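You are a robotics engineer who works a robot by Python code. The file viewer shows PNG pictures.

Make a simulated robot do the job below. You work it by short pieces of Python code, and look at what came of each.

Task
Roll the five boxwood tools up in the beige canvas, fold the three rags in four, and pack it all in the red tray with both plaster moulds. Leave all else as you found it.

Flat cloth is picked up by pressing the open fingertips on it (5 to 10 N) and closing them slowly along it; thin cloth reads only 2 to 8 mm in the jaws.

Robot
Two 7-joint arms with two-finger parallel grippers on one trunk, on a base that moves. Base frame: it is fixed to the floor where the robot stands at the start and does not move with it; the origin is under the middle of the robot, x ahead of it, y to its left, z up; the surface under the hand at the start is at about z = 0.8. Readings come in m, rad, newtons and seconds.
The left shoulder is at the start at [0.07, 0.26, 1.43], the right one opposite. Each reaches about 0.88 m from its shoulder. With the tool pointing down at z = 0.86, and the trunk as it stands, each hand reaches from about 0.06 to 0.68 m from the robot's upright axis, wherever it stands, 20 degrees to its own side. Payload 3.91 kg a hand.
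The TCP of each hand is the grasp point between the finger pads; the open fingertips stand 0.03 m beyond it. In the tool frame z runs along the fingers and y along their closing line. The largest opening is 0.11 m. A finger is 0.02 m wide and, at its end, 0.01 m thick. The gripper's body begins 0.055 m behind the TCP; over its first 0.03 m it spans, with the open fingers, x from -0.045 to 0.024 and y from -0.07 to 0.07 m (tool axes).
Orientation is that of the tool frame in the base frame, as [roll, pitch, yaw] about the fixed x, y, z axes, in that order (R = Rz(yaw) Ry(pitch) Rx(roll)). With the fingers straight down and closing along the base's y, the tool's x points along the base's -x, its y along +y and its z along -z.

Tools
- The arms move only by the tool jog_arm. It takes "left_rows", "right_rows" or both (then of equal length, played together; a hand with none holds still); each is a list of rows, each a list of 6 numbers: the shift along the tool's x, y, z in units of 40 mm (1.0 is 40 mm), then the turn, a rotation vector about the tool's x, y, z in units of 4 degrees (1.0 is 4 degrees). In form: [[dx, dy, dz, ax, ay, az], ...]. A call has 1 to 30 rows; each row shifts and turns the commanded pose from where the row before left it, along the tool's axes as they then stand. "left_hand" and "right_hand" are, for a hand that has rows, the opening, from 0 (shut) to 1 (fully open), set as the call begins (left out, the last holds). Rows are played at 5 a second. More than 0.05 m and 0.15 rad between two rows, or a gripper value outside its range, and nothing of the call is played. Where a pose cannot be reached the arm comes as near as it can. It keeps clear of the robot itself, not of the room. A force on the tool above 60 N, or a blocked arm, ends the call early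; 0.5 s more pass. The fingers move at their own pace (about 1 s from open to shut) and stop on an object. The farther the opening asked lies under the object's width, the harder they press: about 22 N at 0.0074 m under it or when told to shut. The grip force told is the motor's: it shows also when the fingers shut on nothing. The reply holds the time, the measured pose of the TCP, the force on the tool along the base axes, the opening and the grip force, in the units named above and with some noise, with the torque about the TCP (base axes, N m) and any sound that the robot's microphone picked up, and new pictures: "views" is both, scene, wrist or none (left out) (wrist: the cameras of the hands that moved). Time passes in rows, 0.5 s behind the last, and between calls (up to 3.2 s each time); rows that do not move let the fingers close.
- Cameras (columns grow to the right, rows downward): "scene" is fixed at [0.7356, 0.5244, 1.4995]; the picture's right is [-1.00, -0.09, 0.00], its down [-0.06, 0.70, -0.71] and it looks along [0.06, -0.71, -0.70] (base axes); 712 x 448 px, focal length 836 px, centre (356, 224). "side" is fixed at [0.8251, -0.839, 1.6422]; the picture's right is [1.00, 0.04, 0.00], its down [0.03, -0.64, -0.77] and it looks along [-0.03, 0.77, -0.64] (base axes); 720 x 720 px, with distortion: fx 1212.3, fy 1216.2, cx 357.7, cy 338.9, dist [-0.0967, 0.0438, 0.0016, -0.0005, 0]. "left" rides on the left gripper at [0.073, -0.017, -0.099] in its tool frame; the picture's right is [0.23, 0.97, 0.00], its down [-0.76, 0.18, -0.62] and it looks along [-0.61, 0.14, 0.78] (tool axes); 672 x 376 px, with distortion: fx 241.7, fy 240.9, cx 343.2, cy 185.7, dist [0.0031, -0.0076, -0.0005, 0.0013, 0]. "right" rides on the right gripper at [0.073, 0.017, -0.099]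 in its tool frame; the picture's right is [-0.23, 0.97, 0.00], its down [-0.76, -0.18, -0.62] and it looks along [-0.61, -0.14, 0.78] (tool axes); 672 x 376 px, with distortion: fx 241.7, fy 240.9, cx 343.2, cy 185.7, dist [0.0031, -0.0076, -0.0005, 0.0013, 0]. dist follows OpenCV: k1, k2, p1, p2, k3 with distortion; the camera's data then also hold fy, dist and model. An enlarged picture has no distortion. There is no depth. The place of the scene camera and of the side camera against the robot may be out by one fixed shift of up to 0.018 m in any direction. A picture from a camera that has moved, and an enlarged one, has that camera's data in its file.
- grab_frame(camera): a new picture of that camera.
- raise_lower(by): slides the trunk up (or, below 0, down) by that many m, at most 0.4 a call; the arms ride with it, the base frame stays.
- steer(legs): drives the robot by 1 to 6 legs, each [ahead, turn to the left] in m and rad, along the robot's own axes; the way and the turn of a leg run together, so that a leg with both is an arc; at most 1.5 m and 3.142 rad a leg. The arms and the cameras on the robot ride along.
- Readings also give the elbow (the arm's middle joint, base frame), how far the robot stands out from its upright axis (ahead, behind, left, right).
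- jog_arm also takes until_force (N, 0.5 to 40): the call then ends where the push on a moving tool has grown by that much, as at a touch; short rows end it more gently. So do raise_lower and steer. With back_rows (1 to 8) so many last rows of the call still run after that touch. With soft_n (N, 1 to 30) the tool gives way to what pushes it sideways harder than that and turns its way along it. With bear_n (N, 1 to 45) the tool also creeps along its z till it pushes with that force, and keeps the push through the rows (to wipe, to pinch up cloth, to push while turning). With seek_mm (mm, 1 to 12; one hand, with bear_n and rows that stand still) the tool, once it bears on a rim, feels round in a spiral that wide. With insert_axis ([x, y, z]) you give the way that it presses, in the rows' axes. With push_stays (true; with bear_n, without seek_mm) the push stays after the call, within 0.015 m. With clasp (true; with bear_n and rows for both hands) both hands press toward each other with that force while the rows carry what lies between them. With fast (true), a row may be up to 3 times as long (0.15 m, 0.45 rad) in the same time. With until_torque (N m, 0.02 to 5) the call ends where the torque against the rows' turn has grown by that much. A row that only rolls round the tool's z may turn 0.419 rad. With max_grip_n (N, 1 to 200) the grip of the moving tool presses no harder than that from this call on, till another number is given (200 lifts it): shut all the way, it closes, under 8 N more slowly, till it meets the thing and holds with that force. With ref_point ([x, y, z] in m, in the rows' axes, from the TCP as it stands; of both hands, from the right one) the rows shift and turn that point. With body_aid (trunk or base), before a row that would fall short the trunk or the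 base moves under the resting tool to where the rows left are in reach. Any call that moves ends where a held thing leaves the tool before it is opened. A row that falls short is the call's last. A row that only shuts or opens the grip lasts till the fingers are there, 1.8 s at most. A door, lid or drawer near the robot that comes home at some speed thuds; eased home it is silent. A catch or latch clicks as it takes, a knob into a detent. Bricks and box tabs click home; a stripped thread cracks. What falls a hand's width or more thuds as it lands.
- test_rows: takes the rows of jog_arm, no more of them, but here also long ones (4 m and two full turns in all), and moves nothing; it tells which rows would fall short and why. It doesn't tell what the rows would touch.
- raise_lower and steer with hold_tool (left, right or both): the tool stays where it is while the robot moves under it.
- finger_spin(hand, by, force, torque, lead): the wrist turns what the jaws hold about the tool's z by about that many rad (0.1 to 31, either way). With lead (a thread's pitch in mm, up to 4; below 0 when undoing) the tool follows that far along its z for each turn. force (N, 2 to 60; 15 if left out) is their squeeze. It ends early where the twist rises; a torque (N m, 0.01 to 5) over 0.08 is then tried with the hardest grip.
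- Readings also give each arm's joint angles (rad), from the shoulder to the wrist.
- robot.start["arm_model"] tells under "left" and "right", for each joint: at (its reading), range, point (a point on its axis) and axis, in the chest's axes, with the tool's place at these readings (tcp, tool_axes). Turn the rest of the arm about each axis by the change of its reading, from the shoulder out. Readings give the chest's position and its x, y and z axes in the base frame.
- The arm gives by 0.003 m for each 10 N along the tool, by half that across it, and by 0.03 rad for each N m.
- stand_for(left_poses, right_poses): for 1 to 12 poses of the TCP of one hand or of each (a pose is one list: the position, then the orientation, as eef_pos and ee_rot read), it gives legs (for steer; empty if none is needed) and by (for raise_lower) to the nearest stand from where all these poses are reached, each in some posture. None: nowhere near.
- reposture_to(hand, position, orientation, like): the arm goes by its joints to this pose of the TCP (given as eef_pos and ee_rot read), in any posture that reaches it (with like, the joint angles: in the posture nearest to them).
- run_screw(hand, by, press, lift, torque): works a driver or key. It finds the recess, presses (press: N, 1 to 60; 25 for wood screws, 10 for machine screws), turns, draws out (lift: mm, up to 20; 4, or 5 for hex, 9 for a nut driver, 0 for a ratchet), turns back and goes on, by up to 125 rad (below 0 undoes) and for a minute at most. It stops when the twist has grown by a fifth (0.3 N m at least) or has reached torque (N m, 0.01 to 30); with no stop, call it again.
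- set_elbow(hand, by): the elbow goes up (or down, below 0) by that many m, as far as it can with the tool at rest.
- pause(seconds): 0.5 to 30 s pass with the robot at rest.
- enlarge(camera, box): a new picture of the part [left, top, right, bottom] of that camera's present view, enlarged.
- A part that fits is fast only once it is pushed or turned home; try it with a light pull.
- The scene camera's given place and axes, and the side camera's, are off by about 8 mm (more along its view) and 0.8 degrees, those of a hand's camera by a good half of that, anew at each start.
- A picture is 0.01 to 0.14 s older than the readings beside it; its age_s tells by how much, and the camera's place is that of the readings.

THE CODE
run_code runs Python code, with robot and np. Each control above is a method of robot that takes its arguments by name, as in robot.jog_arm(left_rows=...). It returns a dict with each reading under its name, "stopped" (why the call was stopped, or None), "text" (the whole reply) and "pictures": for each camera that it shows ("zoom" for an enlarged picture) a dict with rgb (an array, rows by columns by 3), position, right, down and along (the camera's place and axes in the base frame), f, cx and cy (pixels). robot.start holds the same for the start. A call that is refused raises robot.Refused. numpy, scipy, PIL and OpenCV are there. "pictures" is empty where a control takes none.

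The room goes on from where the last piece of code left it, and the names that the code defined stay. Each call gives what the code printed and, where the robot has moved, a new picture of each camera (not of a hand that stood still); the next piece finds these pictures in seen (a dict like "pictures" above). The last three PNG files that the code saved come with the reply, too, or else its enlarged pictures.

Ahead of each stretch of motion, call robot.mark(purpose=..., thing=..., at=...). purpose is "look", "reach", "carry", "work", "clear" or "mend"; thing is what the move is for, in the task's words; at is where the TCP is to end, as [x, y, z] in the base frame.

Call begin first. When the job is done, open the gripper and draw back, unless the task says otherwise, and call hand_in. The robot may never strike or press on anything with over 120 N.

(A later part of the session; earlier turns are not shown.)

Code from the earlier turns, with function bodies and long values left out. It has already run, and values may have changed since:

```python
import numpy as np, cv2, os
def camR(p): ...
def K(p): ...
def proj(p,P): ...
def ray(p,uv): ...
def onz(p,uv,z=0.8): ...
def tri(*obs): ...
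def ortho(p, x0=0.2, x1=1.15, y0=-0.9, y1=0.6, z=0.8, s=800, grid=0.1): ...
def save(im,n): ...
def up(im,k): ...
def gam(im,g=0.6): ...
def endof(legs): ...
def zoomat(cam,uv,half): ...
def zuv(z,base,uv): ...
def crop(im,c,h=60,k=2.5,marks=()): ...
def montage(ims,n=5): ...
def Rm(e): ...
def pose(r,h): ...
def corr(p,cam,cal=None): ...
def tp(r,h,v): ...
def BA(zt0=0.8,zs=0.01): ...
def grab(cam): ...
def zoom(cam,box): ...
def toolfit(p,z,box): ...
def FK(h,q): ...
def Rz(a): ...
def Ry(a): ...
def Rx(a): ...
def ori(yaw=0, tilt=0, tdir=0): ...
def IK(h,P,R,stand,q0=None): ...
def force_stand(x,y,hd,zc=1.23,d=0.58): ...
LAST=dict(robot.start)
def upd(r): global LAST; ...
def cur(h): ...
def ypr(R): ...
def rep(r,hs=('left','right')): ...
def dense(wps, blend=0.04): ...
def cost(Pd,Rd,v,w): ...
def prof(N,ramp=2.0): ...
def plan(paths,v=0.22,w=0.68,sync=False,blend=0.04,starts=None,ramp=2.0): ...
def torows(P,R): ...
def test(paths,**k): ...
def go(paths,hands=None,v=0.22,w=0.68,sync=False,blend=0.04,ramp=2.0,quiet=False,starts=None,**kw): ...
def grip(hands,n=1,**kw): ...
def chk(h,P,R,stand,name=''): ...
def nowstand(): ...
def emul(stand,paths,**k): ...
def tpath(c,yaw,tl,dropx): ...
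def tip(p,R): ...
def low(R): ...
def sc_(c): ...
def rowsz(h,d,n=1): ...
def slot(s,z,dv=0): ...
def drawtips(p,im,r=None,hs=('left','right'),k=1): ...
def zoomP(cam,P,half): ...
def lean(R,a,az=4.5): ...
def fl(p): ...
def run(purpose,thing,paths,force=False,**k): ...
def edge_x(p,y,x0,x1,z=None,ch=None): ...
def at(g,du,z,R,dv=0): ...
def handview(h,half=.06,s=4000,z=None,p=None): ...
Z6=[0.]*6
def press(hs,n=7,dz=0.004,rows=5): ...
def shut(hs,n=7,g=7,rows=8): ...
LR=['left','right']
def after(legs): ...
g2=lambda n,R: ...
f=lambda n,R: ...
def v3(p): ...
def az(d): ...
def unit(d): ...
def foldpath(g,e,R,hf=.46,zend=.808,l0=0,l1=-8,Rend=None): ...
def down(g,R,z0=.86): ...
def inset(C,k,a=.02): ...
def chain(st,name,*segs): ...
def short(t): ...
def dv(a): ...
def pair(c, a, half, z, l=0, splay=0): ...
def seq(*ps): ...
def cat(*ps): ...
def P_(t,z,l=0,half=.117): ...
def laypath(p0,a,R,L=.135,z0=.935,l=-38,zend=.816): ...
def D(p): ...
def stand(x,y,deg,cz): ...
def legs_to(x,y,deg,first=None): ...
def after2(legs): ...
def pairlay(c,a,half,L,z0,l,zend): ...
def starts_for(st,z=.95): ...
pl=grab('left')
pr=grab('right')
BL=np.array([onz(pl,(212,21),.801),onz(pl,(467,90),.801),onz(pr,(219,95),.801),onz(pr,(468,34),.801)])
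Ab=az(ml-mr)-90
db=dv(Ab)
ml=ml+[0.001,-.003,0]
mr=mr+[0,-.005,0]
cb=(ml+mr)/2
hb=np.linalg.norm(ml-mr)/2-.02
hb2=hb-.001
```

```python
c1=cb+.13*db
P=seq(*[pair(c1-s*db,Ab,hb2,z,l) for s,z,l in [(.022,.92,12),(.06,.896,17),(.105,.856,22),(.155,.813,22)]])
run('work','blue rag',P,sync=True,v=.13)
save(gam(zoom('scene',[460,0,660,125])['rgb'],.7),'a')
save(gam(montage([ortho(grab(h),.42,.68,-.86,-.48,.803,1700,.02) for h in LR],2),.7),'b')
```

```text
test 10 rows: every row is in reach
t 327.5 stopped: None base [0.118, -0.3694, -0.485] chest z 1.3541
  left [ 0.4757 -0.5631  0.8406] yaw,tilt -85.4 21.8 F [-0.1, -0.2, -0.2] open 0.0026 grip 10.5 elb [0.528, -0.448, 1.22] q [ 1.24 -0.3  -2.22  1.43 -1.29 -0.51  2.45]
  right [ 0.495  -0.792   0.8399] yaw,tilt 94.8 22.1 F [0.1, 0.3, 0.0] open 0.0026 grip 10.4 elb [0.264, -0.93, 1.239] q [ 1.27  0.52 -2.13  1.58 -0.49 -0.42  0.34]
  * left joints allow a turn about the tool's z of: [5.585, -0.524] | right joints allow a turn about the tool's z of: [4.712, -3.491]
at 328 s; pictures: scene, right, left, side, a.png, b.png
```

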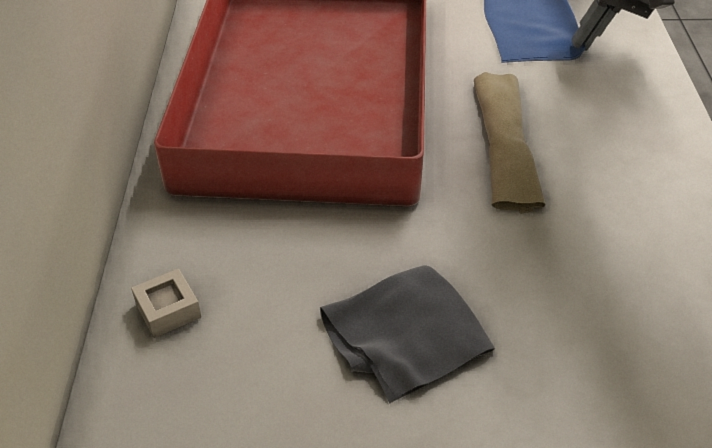

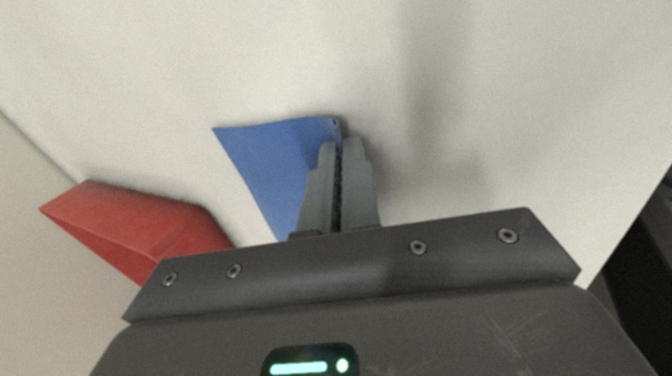

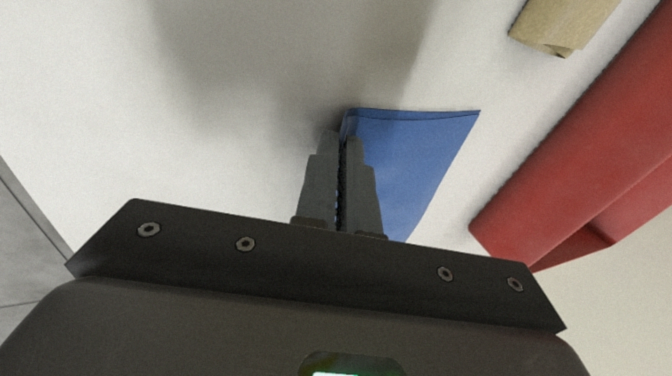

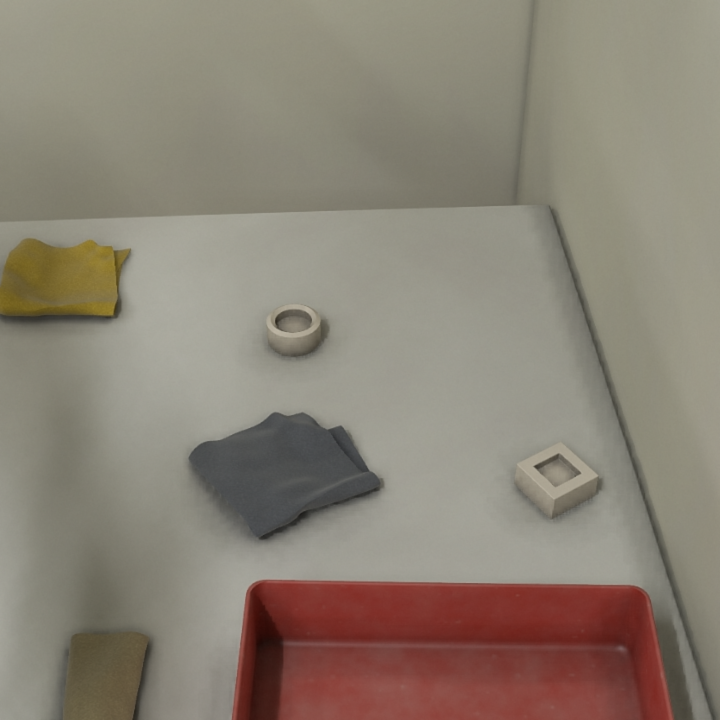

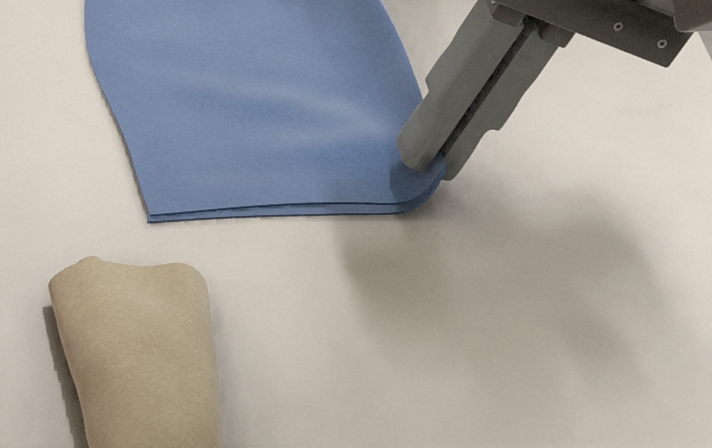

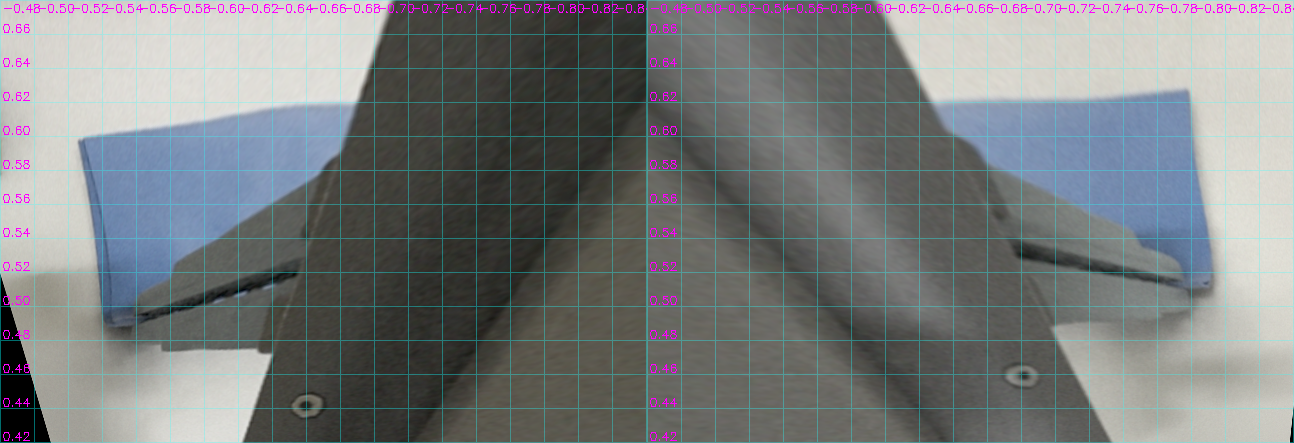

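```python
PL,RL_=cur('left');PR,RR_=cur('right')
cb2=cb+.025*db
paths={'right':[(PR-RR_[:,2]*.015-db*.012,RR_),(PR-RR_[:,2]*.055-db*.012,RR_),tip(cb2+[-.01,-.04,.875],ori(45)),tip(cb2+[0,0,.84],ori(Ab))],
       'left':[(PL-RL_[:,2]*.015-db*.012,RL_),(PL-RL_[:,2]*.055-db*.012,RL_),tip([.50,-.44,.905],ori(-85)),tip([.53,-.35,.92],ori(-85))]}
t=test(paths,v=.2);assert 'every' in t
robot.mark(purpose='clear',thing='blue rag',at=fl(paths['right'][1][0]))
grip({'left':.03,'right':.03},1)
run('reach','blue rag',paths,v=.2)
pr=grab('right');pl=grab('left')
save(gam(montage([handview('right',.16,2000),ortho(sc_('scene'),.39,.71,-.83,-.51,.802,2000,.02)],2),.7),'a')
save(gam(zoom('scene',[460,0,660,125])['rgb'],.7),'b')
```

```text
test 16 rows: every row is in reach
t 328.6 stopped: None base [0.118, -0.3694, -0.485] chest z 1.3541
  left [ 0.476  -0.5632  0.8404] yaw,tilt -84.9 21.8 F [0.1, -0.4, -0.2] open 0.0296 grip 0.1 elb [0.528, -0.448, 1.22] q [ 1.23 -0.3  -2.22  1.43 -1.29 -0.5   2.45]
  right [ 0.495  -0.7913  0.8404] yaw,tilt 94.8 22.1 F [0.3, 0.2, 0.0] open 0.0296 grip 0.1 elb [0.264, -0.93, 1.239] q [ 1.28  0.52 -2.13  1.59 -0.49 -0.42  0.34]
  * left joints allow a turn about the tool's z of: [5.585, -0.524] | right joints allow a turn about the tool's z of: [4.712, -3.491]
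test 16 rows: every row is in reach
t 332.3 stopped: None base [0.118, -0.3694, -0.485] chest z 1.3535
  right [ 0.5477 -0.6708  0.8699] yaw,tilt 4.9 0.2 F [0.3, -0.2, -0.5] open 0.0296 grip 0.0 elb [0.371, -0.799, 1.218] q [ 1.22  0.08 -1.76  1.17 -1.24 -0.24  2.08]
  left [ 0.5306 -0.3499  0.95  ] yaw,tilt -85.2 0.2 F [0.0, -0.3, 0.3] open 0.0296 grip 0.0 elb [0.679, -0.194, 1.31] q [ 1.49  0.5  -2.09  2.24 -1.16 -0.4   2.25]
  * left joints allow a turn about the tool's z of: [5.236, -0.698] | right joints allow a turn about the tool's z of: [1.047, -5.585]
at 332 s; pictures: scene, right, left, side, a.png, b.png
```

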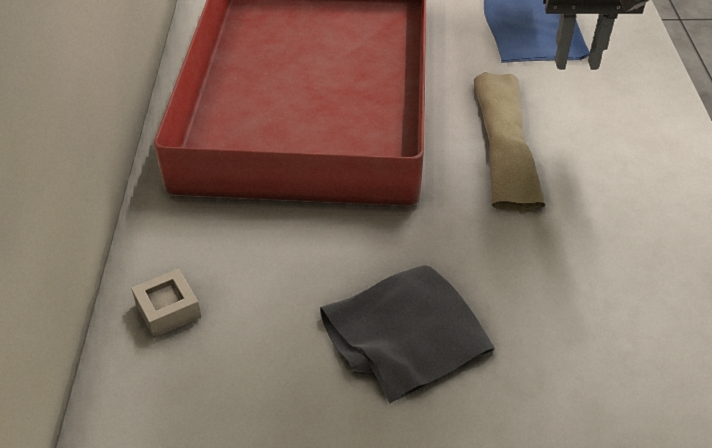

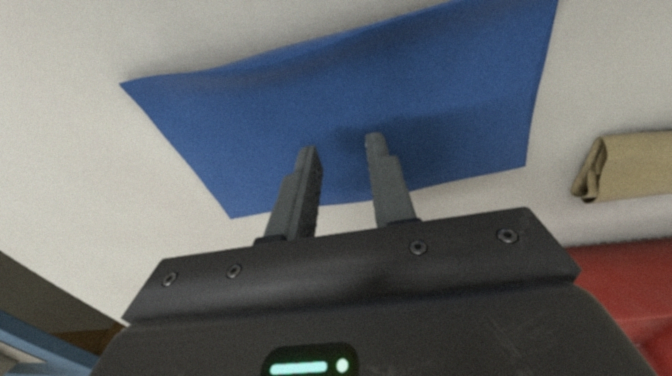

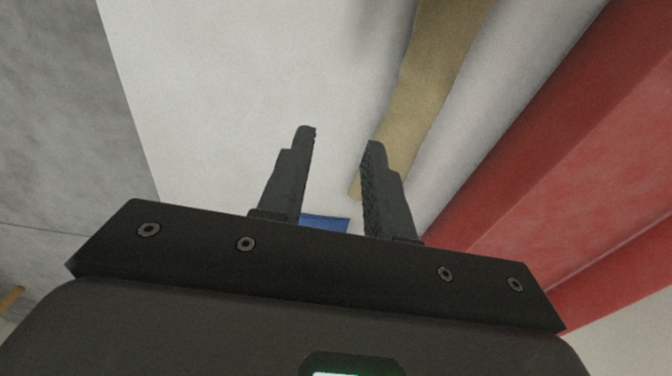

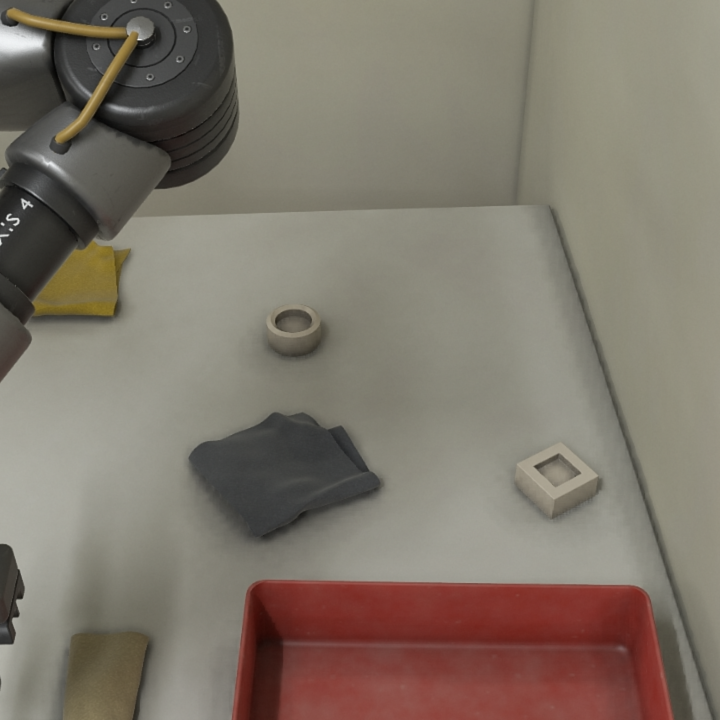

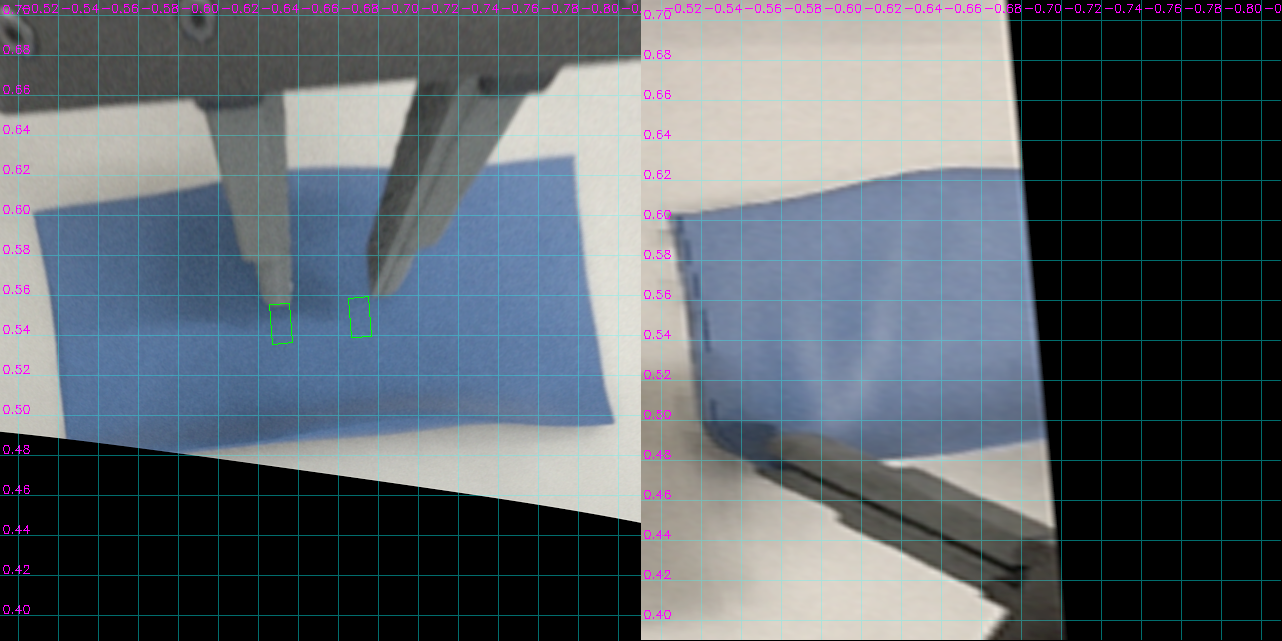

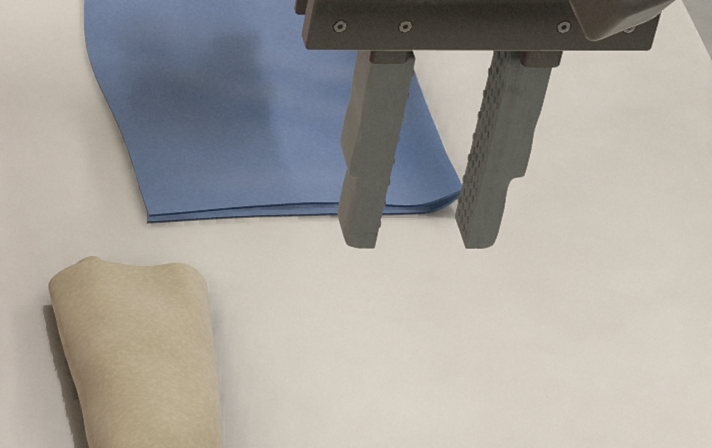

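```python
cb2=np.array([.556,-.6705,0]);Rb=ori(Ab)
lift=[tip(cb2+[0,0,.85],Rb),tip(cb2+[.005,.003,.915],ori(Ab+6)),tip([.60,-.65,.955],ori(50)),tip([.655,-.62,.952],lean(ori(95),8,5))]
lay=[tip(np.array([.655,-.62,0])-s*dv(5)+[0,0,z],lean(ori(95),l,5)) for s,z,l in [(.028,.925,13),(.068,.897,19),(.112,.856,25),(.16,.814,25)]]
t=test({'right':[tip(cb2+[0,0,.802],Rb)]+lift+lay});assert 'every' in t
run('reach','blue rag',{'right':[tip(cb2+[0,0,.808],Rb)]},v=.1,hands={'right':.044},quiet=True)
robot.mark(purpose='work',thing='blue rag',at=fl(cb2+[0,0,.833]))
press(['right'],dz=.005,rows=4); r=shut(['right'],g=7.5,rows=3)
```

```text
test 21 rows: every row is in reach
test 4 rows: every row is in reach
t 334.9 stopped: None base [0.118, -0.3694, -0.485] chest z 1.3535
  right [ 0.5563 -0.671   0.8321] yaw,tilt 5.0 0.3 F [1.1, -0.8, 5.0] open 0.0437 grip 0.1 elb [0.372, -0.777, 1.197] q [ 1.16  0.03 -1.8   1.   -1.15 -0.22  1.97]
  * right joints allow a turn about the tool's z of: [3.142, -5.411]
t 339.5 stopped: None base [0.118, -0.3694, -0.485] chest z 1.3536
  right [ 0.5565 -0.6711  0.8321] yaw,tilt 5.0 0.2 F [0.8, -0.5, 5.2] open 0.0022 grip 6.6 elb [0.371, -0.777, 1.196] q [ 1.16  0.03 -1.79  1.   -1.15 -0.22  1.97]
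  * right joints allow a turn about the tool's z of: [3.142, -5.411]
at 340 s; pictures: scene, right, side
```

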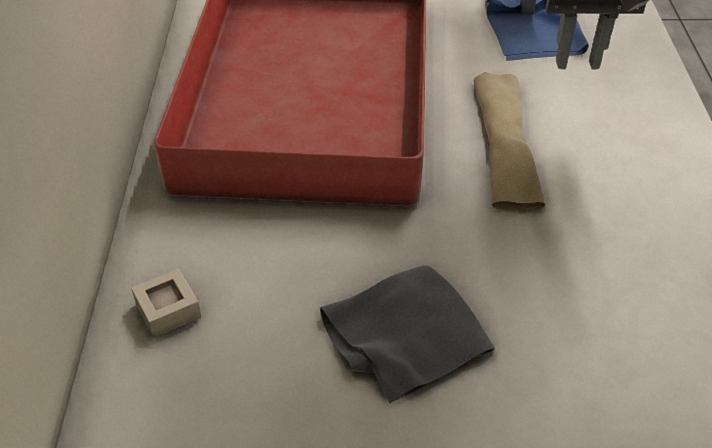

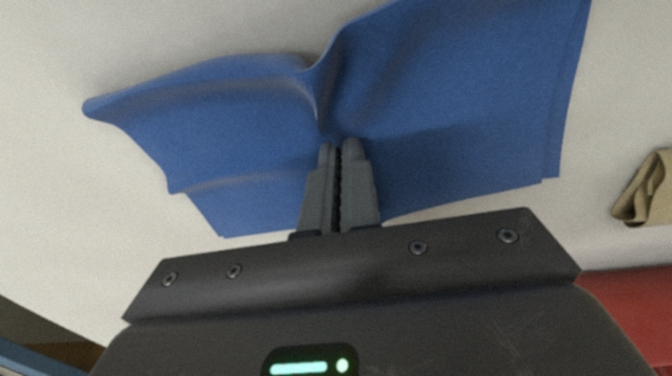

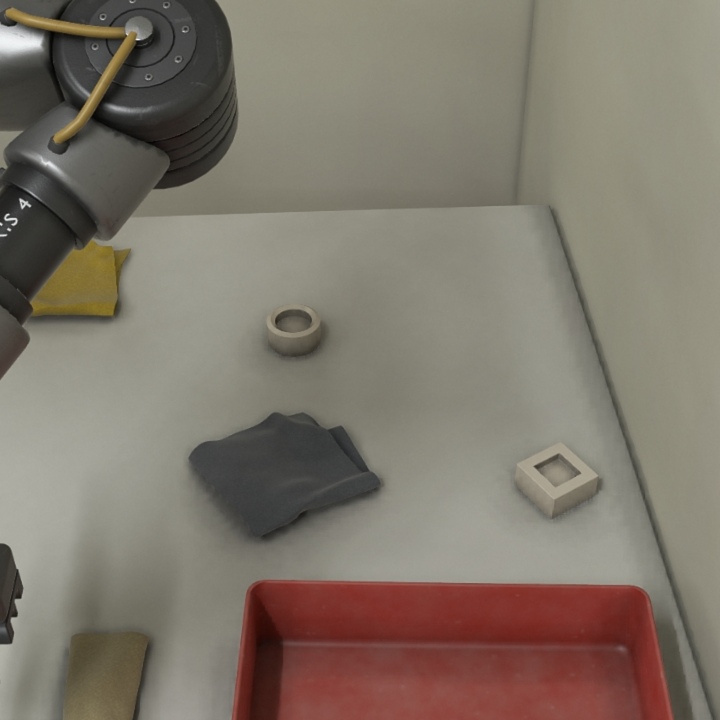

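```python
save(gam(zoom('scene',[470,0,590,75])['rgb'],.6),'a')
save(gam(handview('right',.16,2500),.7),'b')
```

```text
at 340 s; pictures: a.png, b.png
```

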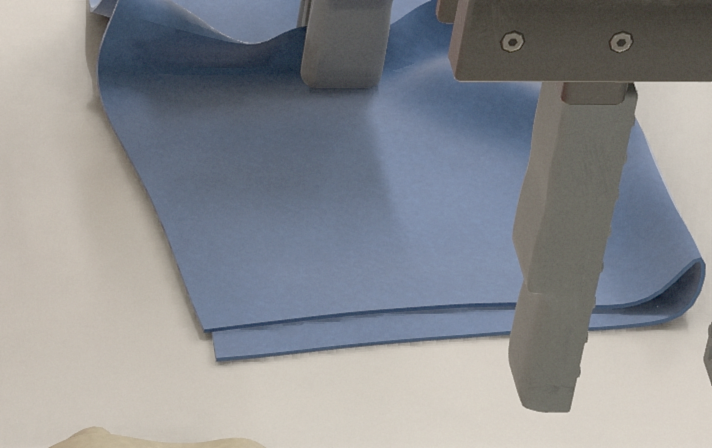

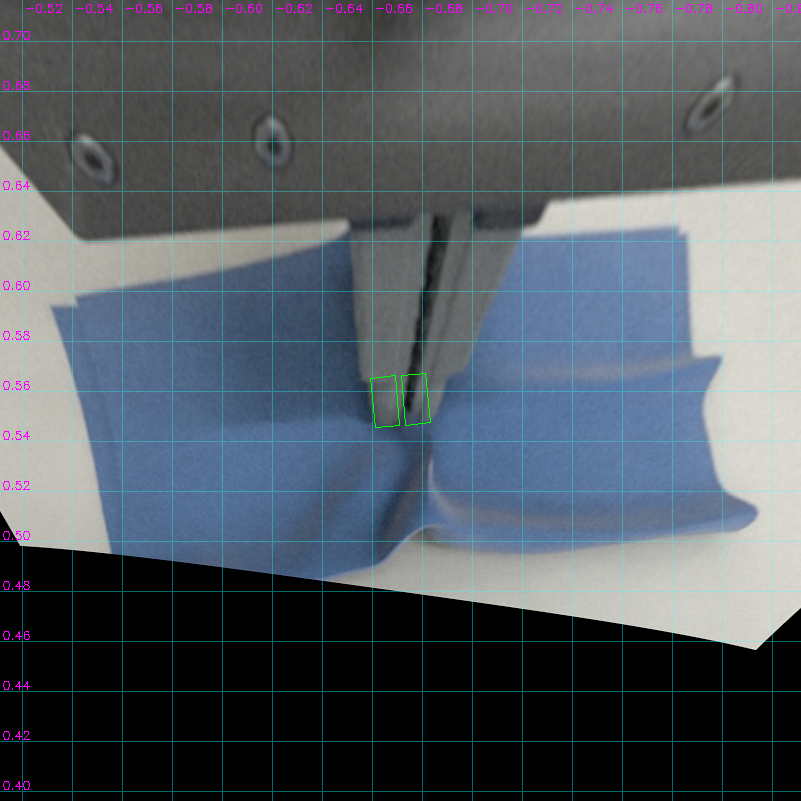

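```python
cb3=cb2-.031*db+np.array([0,-.001,0])
robot.mark(purpose='mend',thing='blue rag',at=fl(cb3+[0,0,.84]))
go({'right':[tip(cb2+[0,0,.812],Rb),tip(cb2-.008*db+[0,0,.824],Rb),tip(cb3+[0,0,.824],Rb),tip(cb3+[0,0,.812],Rb)]},hands={'right':.046},v=.07,blend=.01)
save(gam(zoom('scene',[470,0,590,75])['rgb'],.6),'a')
save(gam(handview('right',.16,2500),.7),'b')
```

```text
t 341.2 stopped: None base [0.118, -0.3694, -0.485] chest z 1.3535
  right [ 0.5239 -0.674   0.8394] yaw,tilt 4.8 0.2 F [0.3, 0.3, -0.1] open 0.0459 grip 0.1 elb [0.353, -0.809, 1.194] q [ 1.15  0.12 -1.76  1.22 -1.19 -0.31  2.07]
  * right joints allow a turn about the tool's z of: [1.047, -5.411]
at 341 s; pictures: scene, right, side, a.png, b.png
```

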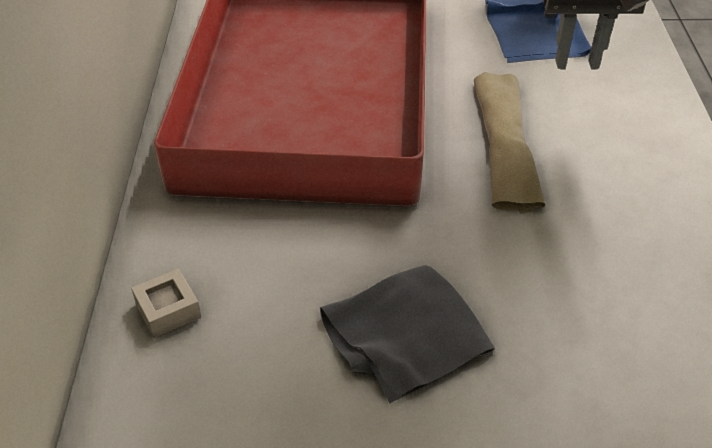

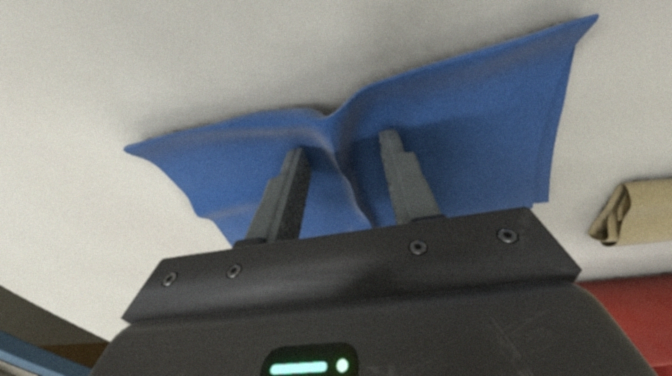

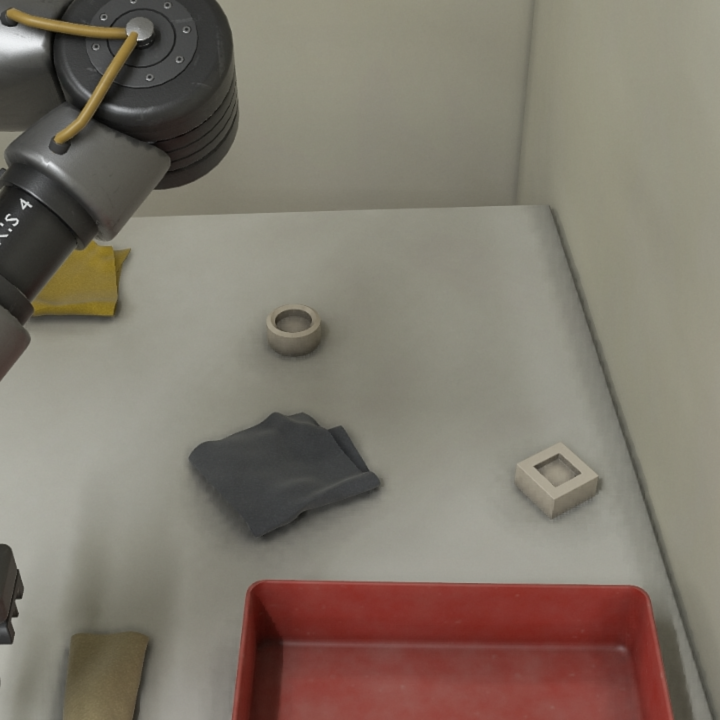

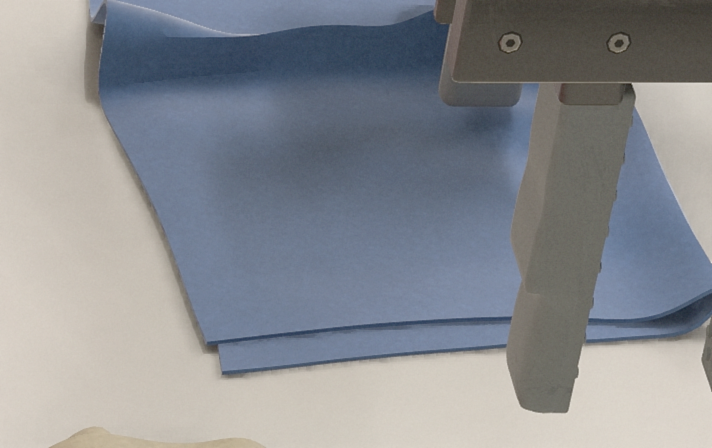

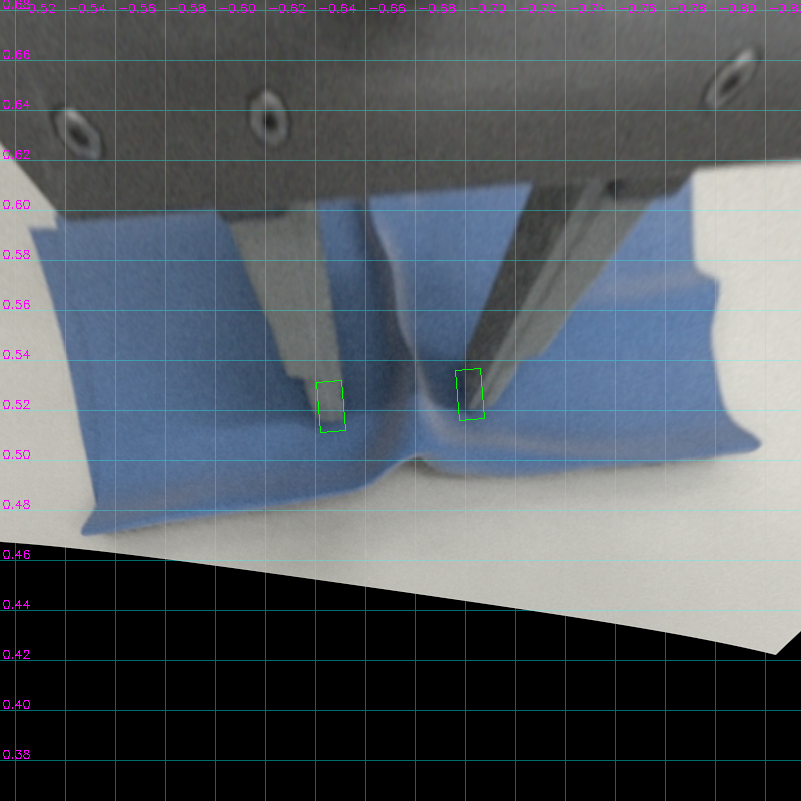

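```python
robot.mark(purpose='work',thing='blue rag',at=fl(cb3+[0,0,.833]))
press(['right'],n=8,dz=.0065,rows=4)
r=upd(robot.jog_arm(right_rows=[Z6]*3,right_hand=.012/.11,bear_n=8,max_grip_n=7.5));rep(r,['right'])
save(gam(zoom('scene',[470,0,590,75])['rgb'],.6),'a')
save(gam(handview('right',.16,2500),.7),'b')
```

```text
t 342.4 stopped: None base [0.118, -0.3694, -0.487] chest z 1.3535
  right [ 0.5245 -0.6742  0.832 ] yaw,tilt 4.7 0.3 F [-1.1, -0.9, 9.1] open 0.0459 grip 0.0 elb [0.353, -0.806, 1.189] q [ 1.14  0.12 -1.77  1.19 -1.18 -0.31  2.05]
  * right joints allow a turn about the tool's z of: [1.222, -5.411]
t 346.0 stopped: None base [0.118, -0.3694, -0.485] chest z 1.3536
  right [ 0.5253 -0.6732  0.8321] yaw,tilt 4.7 0.4 F [-0.3, 1.1, 7.3] open 0.0126 grip 1.6 elb [0.353, -0.806, 1.189] q [ 1.14  0.12 -1.76  1.18 -1.18 -0.31  2.05]
  * right joints allow a turn about the tool's z of: [1.222, -5.411]
at 346 s; pictures: scene, right, side, a.png, b.png
```

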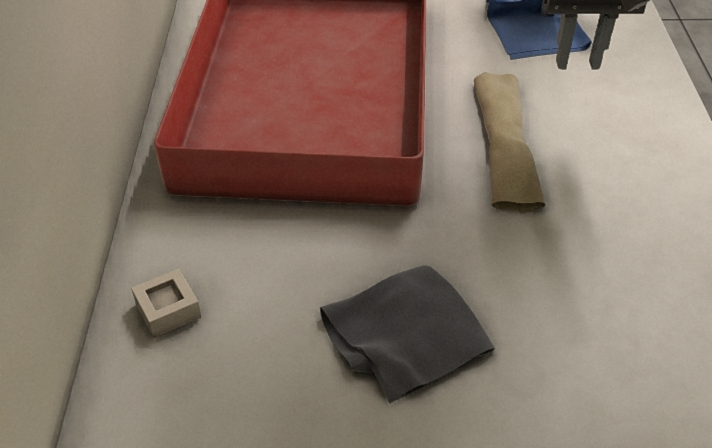

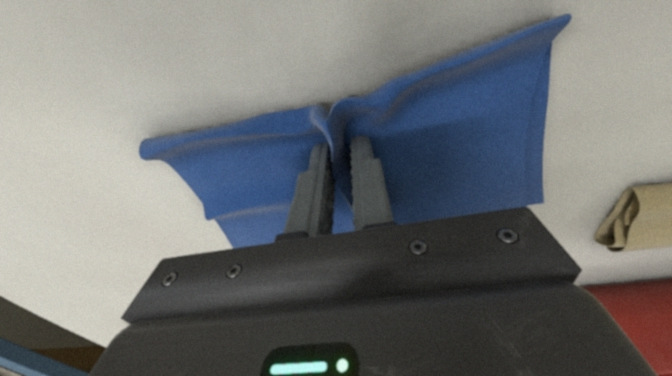

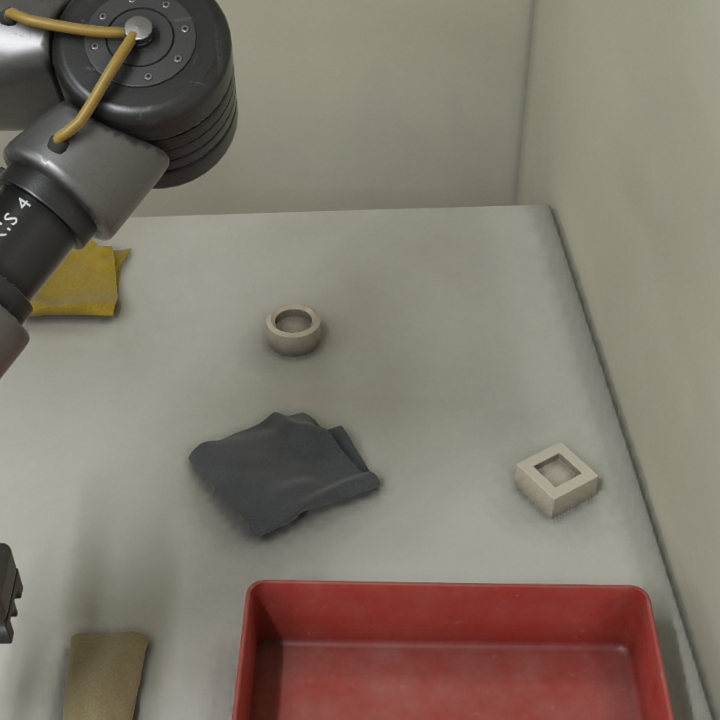

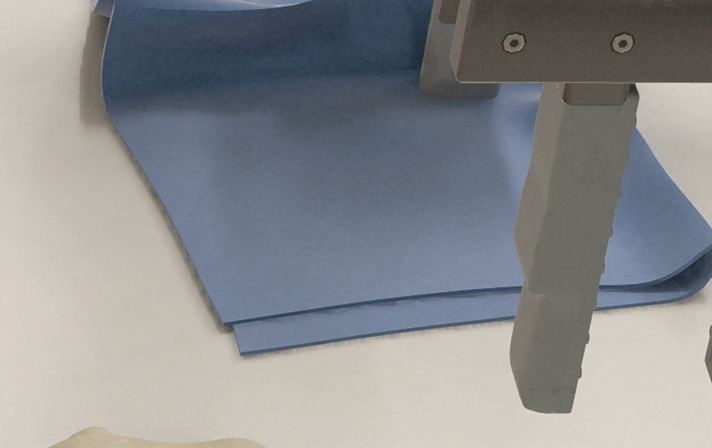

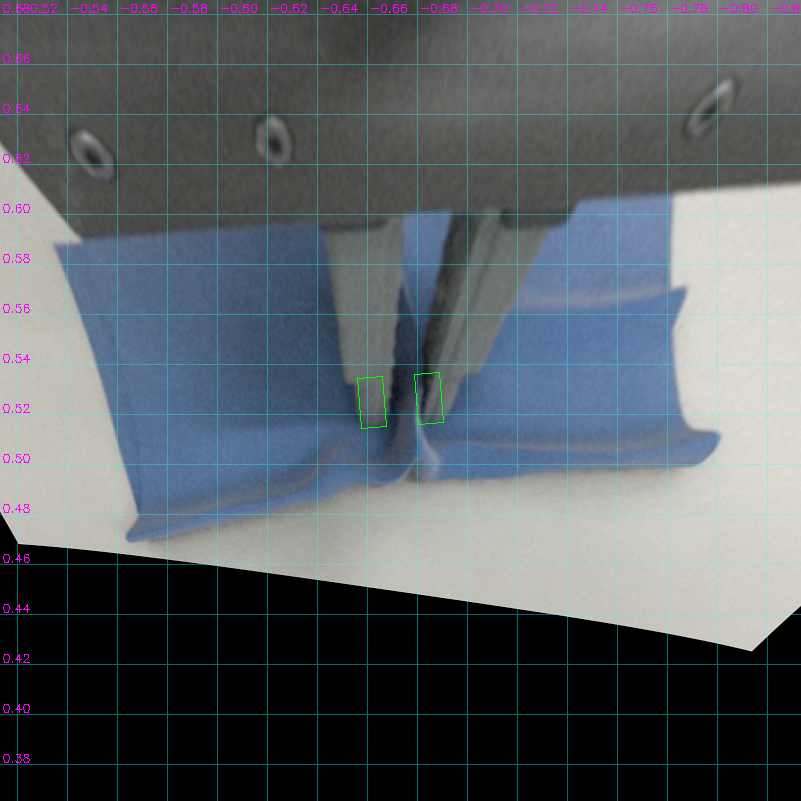

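```python
r=upd(robot.jog_arm(right_rows=rowsz('right',[0,0,.0025])+[Z6]*3,right_hand=0.,max_grip_n=200));rep(r,['right'])
if LAST['right_opening']>.0028:
    run('work','blue rag',{'right':[tip(cb3+[0,0,.85],Rb)]},v=.12)
save(gam(zoom('scene',[470,0,590,75])['rgb'],.6),'a')
```

```text
t 346.9 stopped: None base [0.118, -0.3694, -0.485] chest z 1.3535
  right [ 0.5249 -0.6734  0.8322] yaw,tilt 4.7 0.3 F [1.2, 0.8, 3.0] open 0.0037 grip 3.4 elb [0.354, -0.804, 1.189] q [ 1.14  0.11 -1.76  1.18 -1.18 -0.31  2.05]
  * right joints allow a turn about the tool's z of: [1.222, -5.411]
test 4 rows: every row is in reach
t 348.1 stopped: None base [0.118, -0.3694, -0.485] chest z 1.3528
  right [ 0.5248 -0.6748  0.8792] yaw,tilt 4.7 0.1 F [0.5, 0.1, -0.1] open 0.0037 grip 3.5 elb [0.359, -0.822, 1.219] q [ 1.23  0.15 -1.74  1.32 -1.27 -0.28  2.16]
  * right joints allow a turn about the tool's z of: [0.873, -5.585]
at 348 s; pictures: scene, right, side, a.png
```

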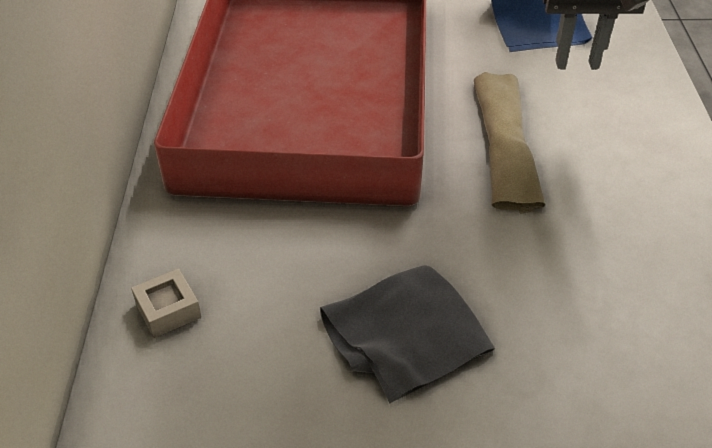

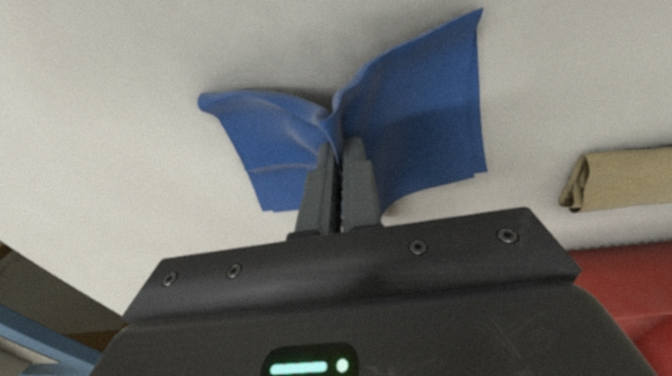

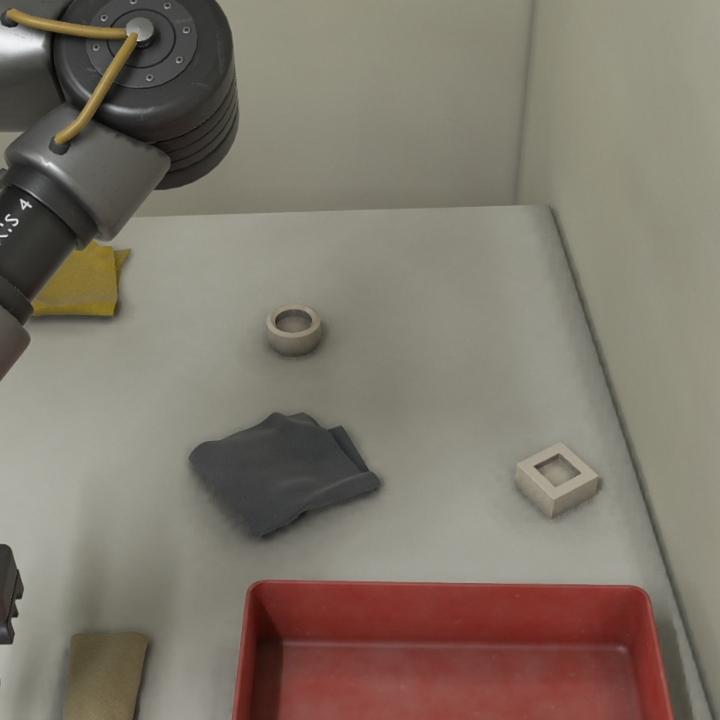

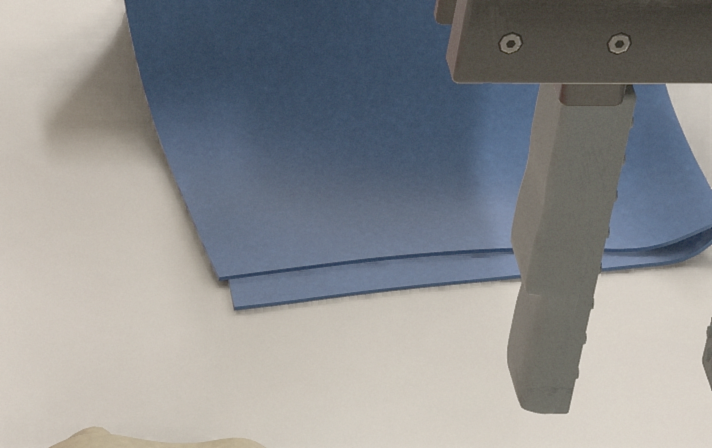

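```python
lift=[tip(cb3+[.003,.003,.905],ori(Ab+4)),tip([.58,-.665,.95],ori(50)),tip([.655,-.64,.945],lean(ori(95),8,5))]
run('work','blue rag',{'right':lift},v=.17)
save(gam(zoom('scene',[400,0,560,100])['rgb'],.6),'a')
```

```text
test 15 rows: every row is in reach
t 351.6 stopped: None base [0.118, -0.3694, -0.485] chest z 1.3527
  right [ 0.6504 -0.6406  0.9746] yaw,tilt 94.8 8.3 F [0.3, -0.1, -0.2] open 0.0037 grip 3.3 elb [0.42, -0.745, 1.333] q [ 1.56 -0.12 -2.08  1.09 -1.    0.12  0.71]
  * right joints allow a turn about the tool's z of: [2.793, -4.014]
at 353 s; pictures: scene, right, side, a.png
```

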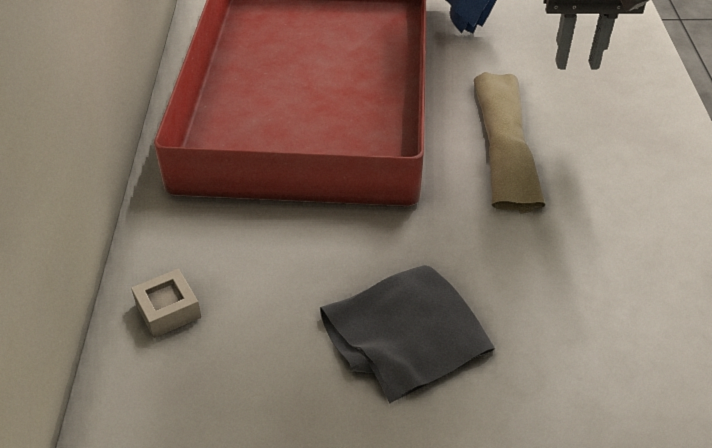

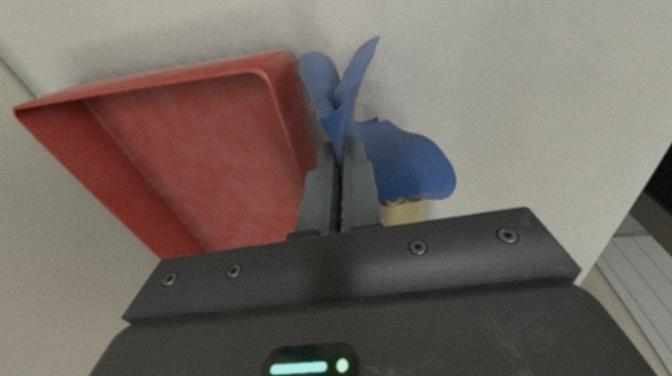

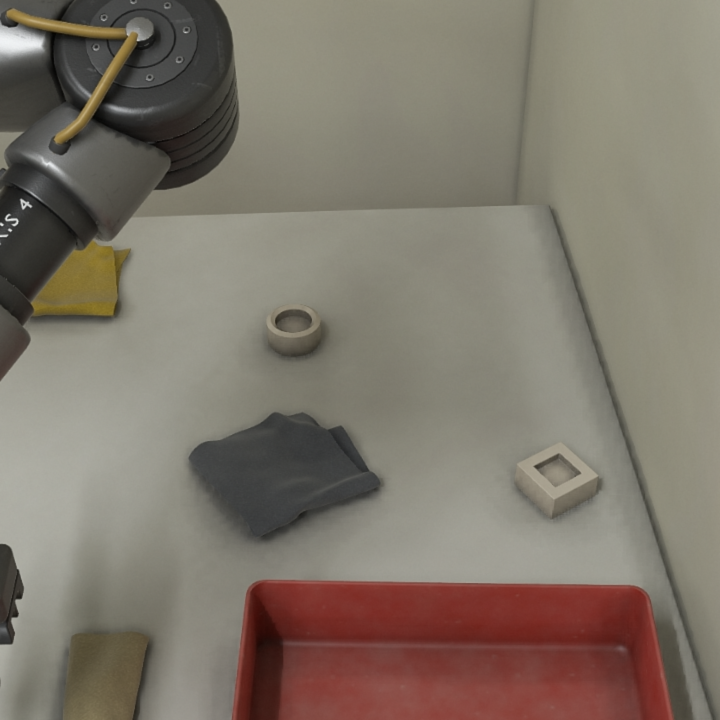

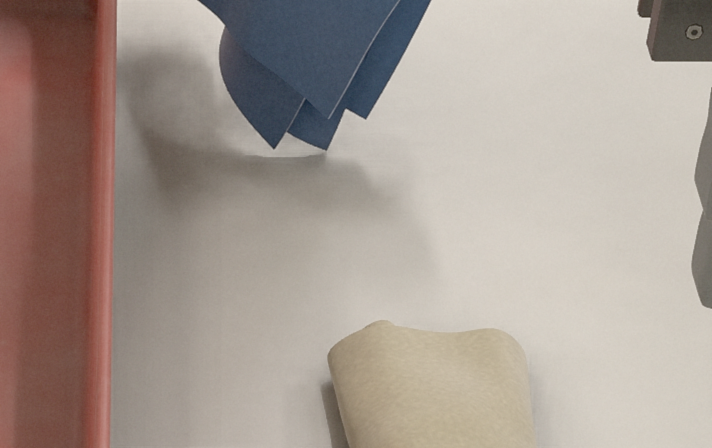

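```python
zr=zoom('right',[250,20,490,240]);save(gam(zr['rgb'],.6),'a')
zs=zoom('scene',[410,0,530,75]);save(gam(zs['rgb'],.5),'b')
save(gam(grab('left')['rgb'],.7),'c')
```

```text
at 353 s; pictures: a.png, b.png, c.png
```

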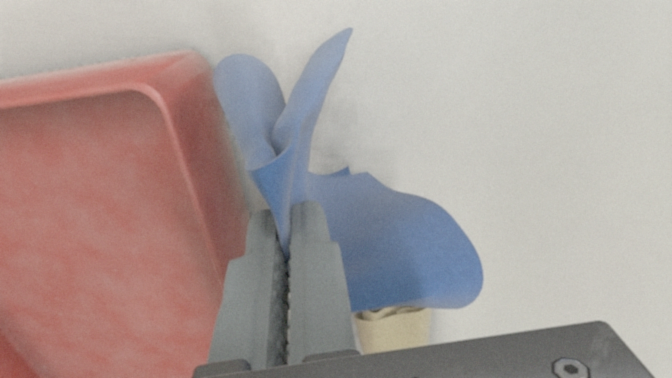

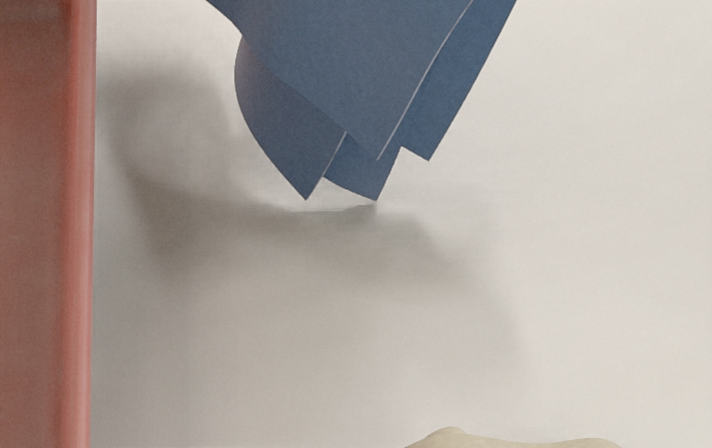

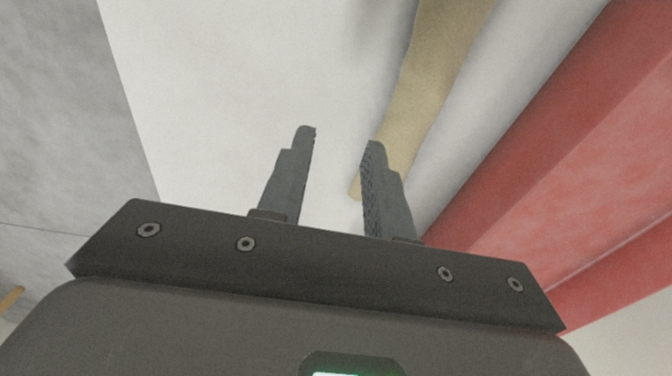

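```python
S_=np.array([.645,-.705,0]);dd=dv(135)
lay=[tip([.648,-.675,.958],lean(ori(145),6,0)),tip(S_+[0,0,.952],lean(ori(195),6,-45))]
lay+=[tip(S_+s*dd+[0,0,z],lean(ori(y),l,a)) for s,z,y,l,a in [(.025,.932,200,9,-45),(.065,.902,212,13,-38),(.105,.866,236,18,-22),(.14,.835,258,22,-6),(.165,.816,272,24,3)]]
run('work','blue rag',{'right':lay},v=.13,w=.6)
save(gam(zoom('scene',[440,0,600,100])['rgb'],.6),'a')
save(gam(handview('right',.14,2500),.7),'b')
```

```text
test 29 rows: every row is in reach
t 358.8 stopped: None base [0.118, -0.3694, -0.485] chest z 1.3531
  right [ 0.5157 -0.5893  0.8439] yaw,tilt -88.0 23.7 F [0.3, 0.2, 0.2] open 0.0037 grip 3.0 elb [0.375, -0.798, 1.225] q [ 1.27  0.06 -2.19  1.64 -0.68 -0.68 -2.23]
  * right joints allow a turn about the tool's z of: [6.283, -1.047]
at 359 s; pictures: scene, right, side, a.png, b.png
```

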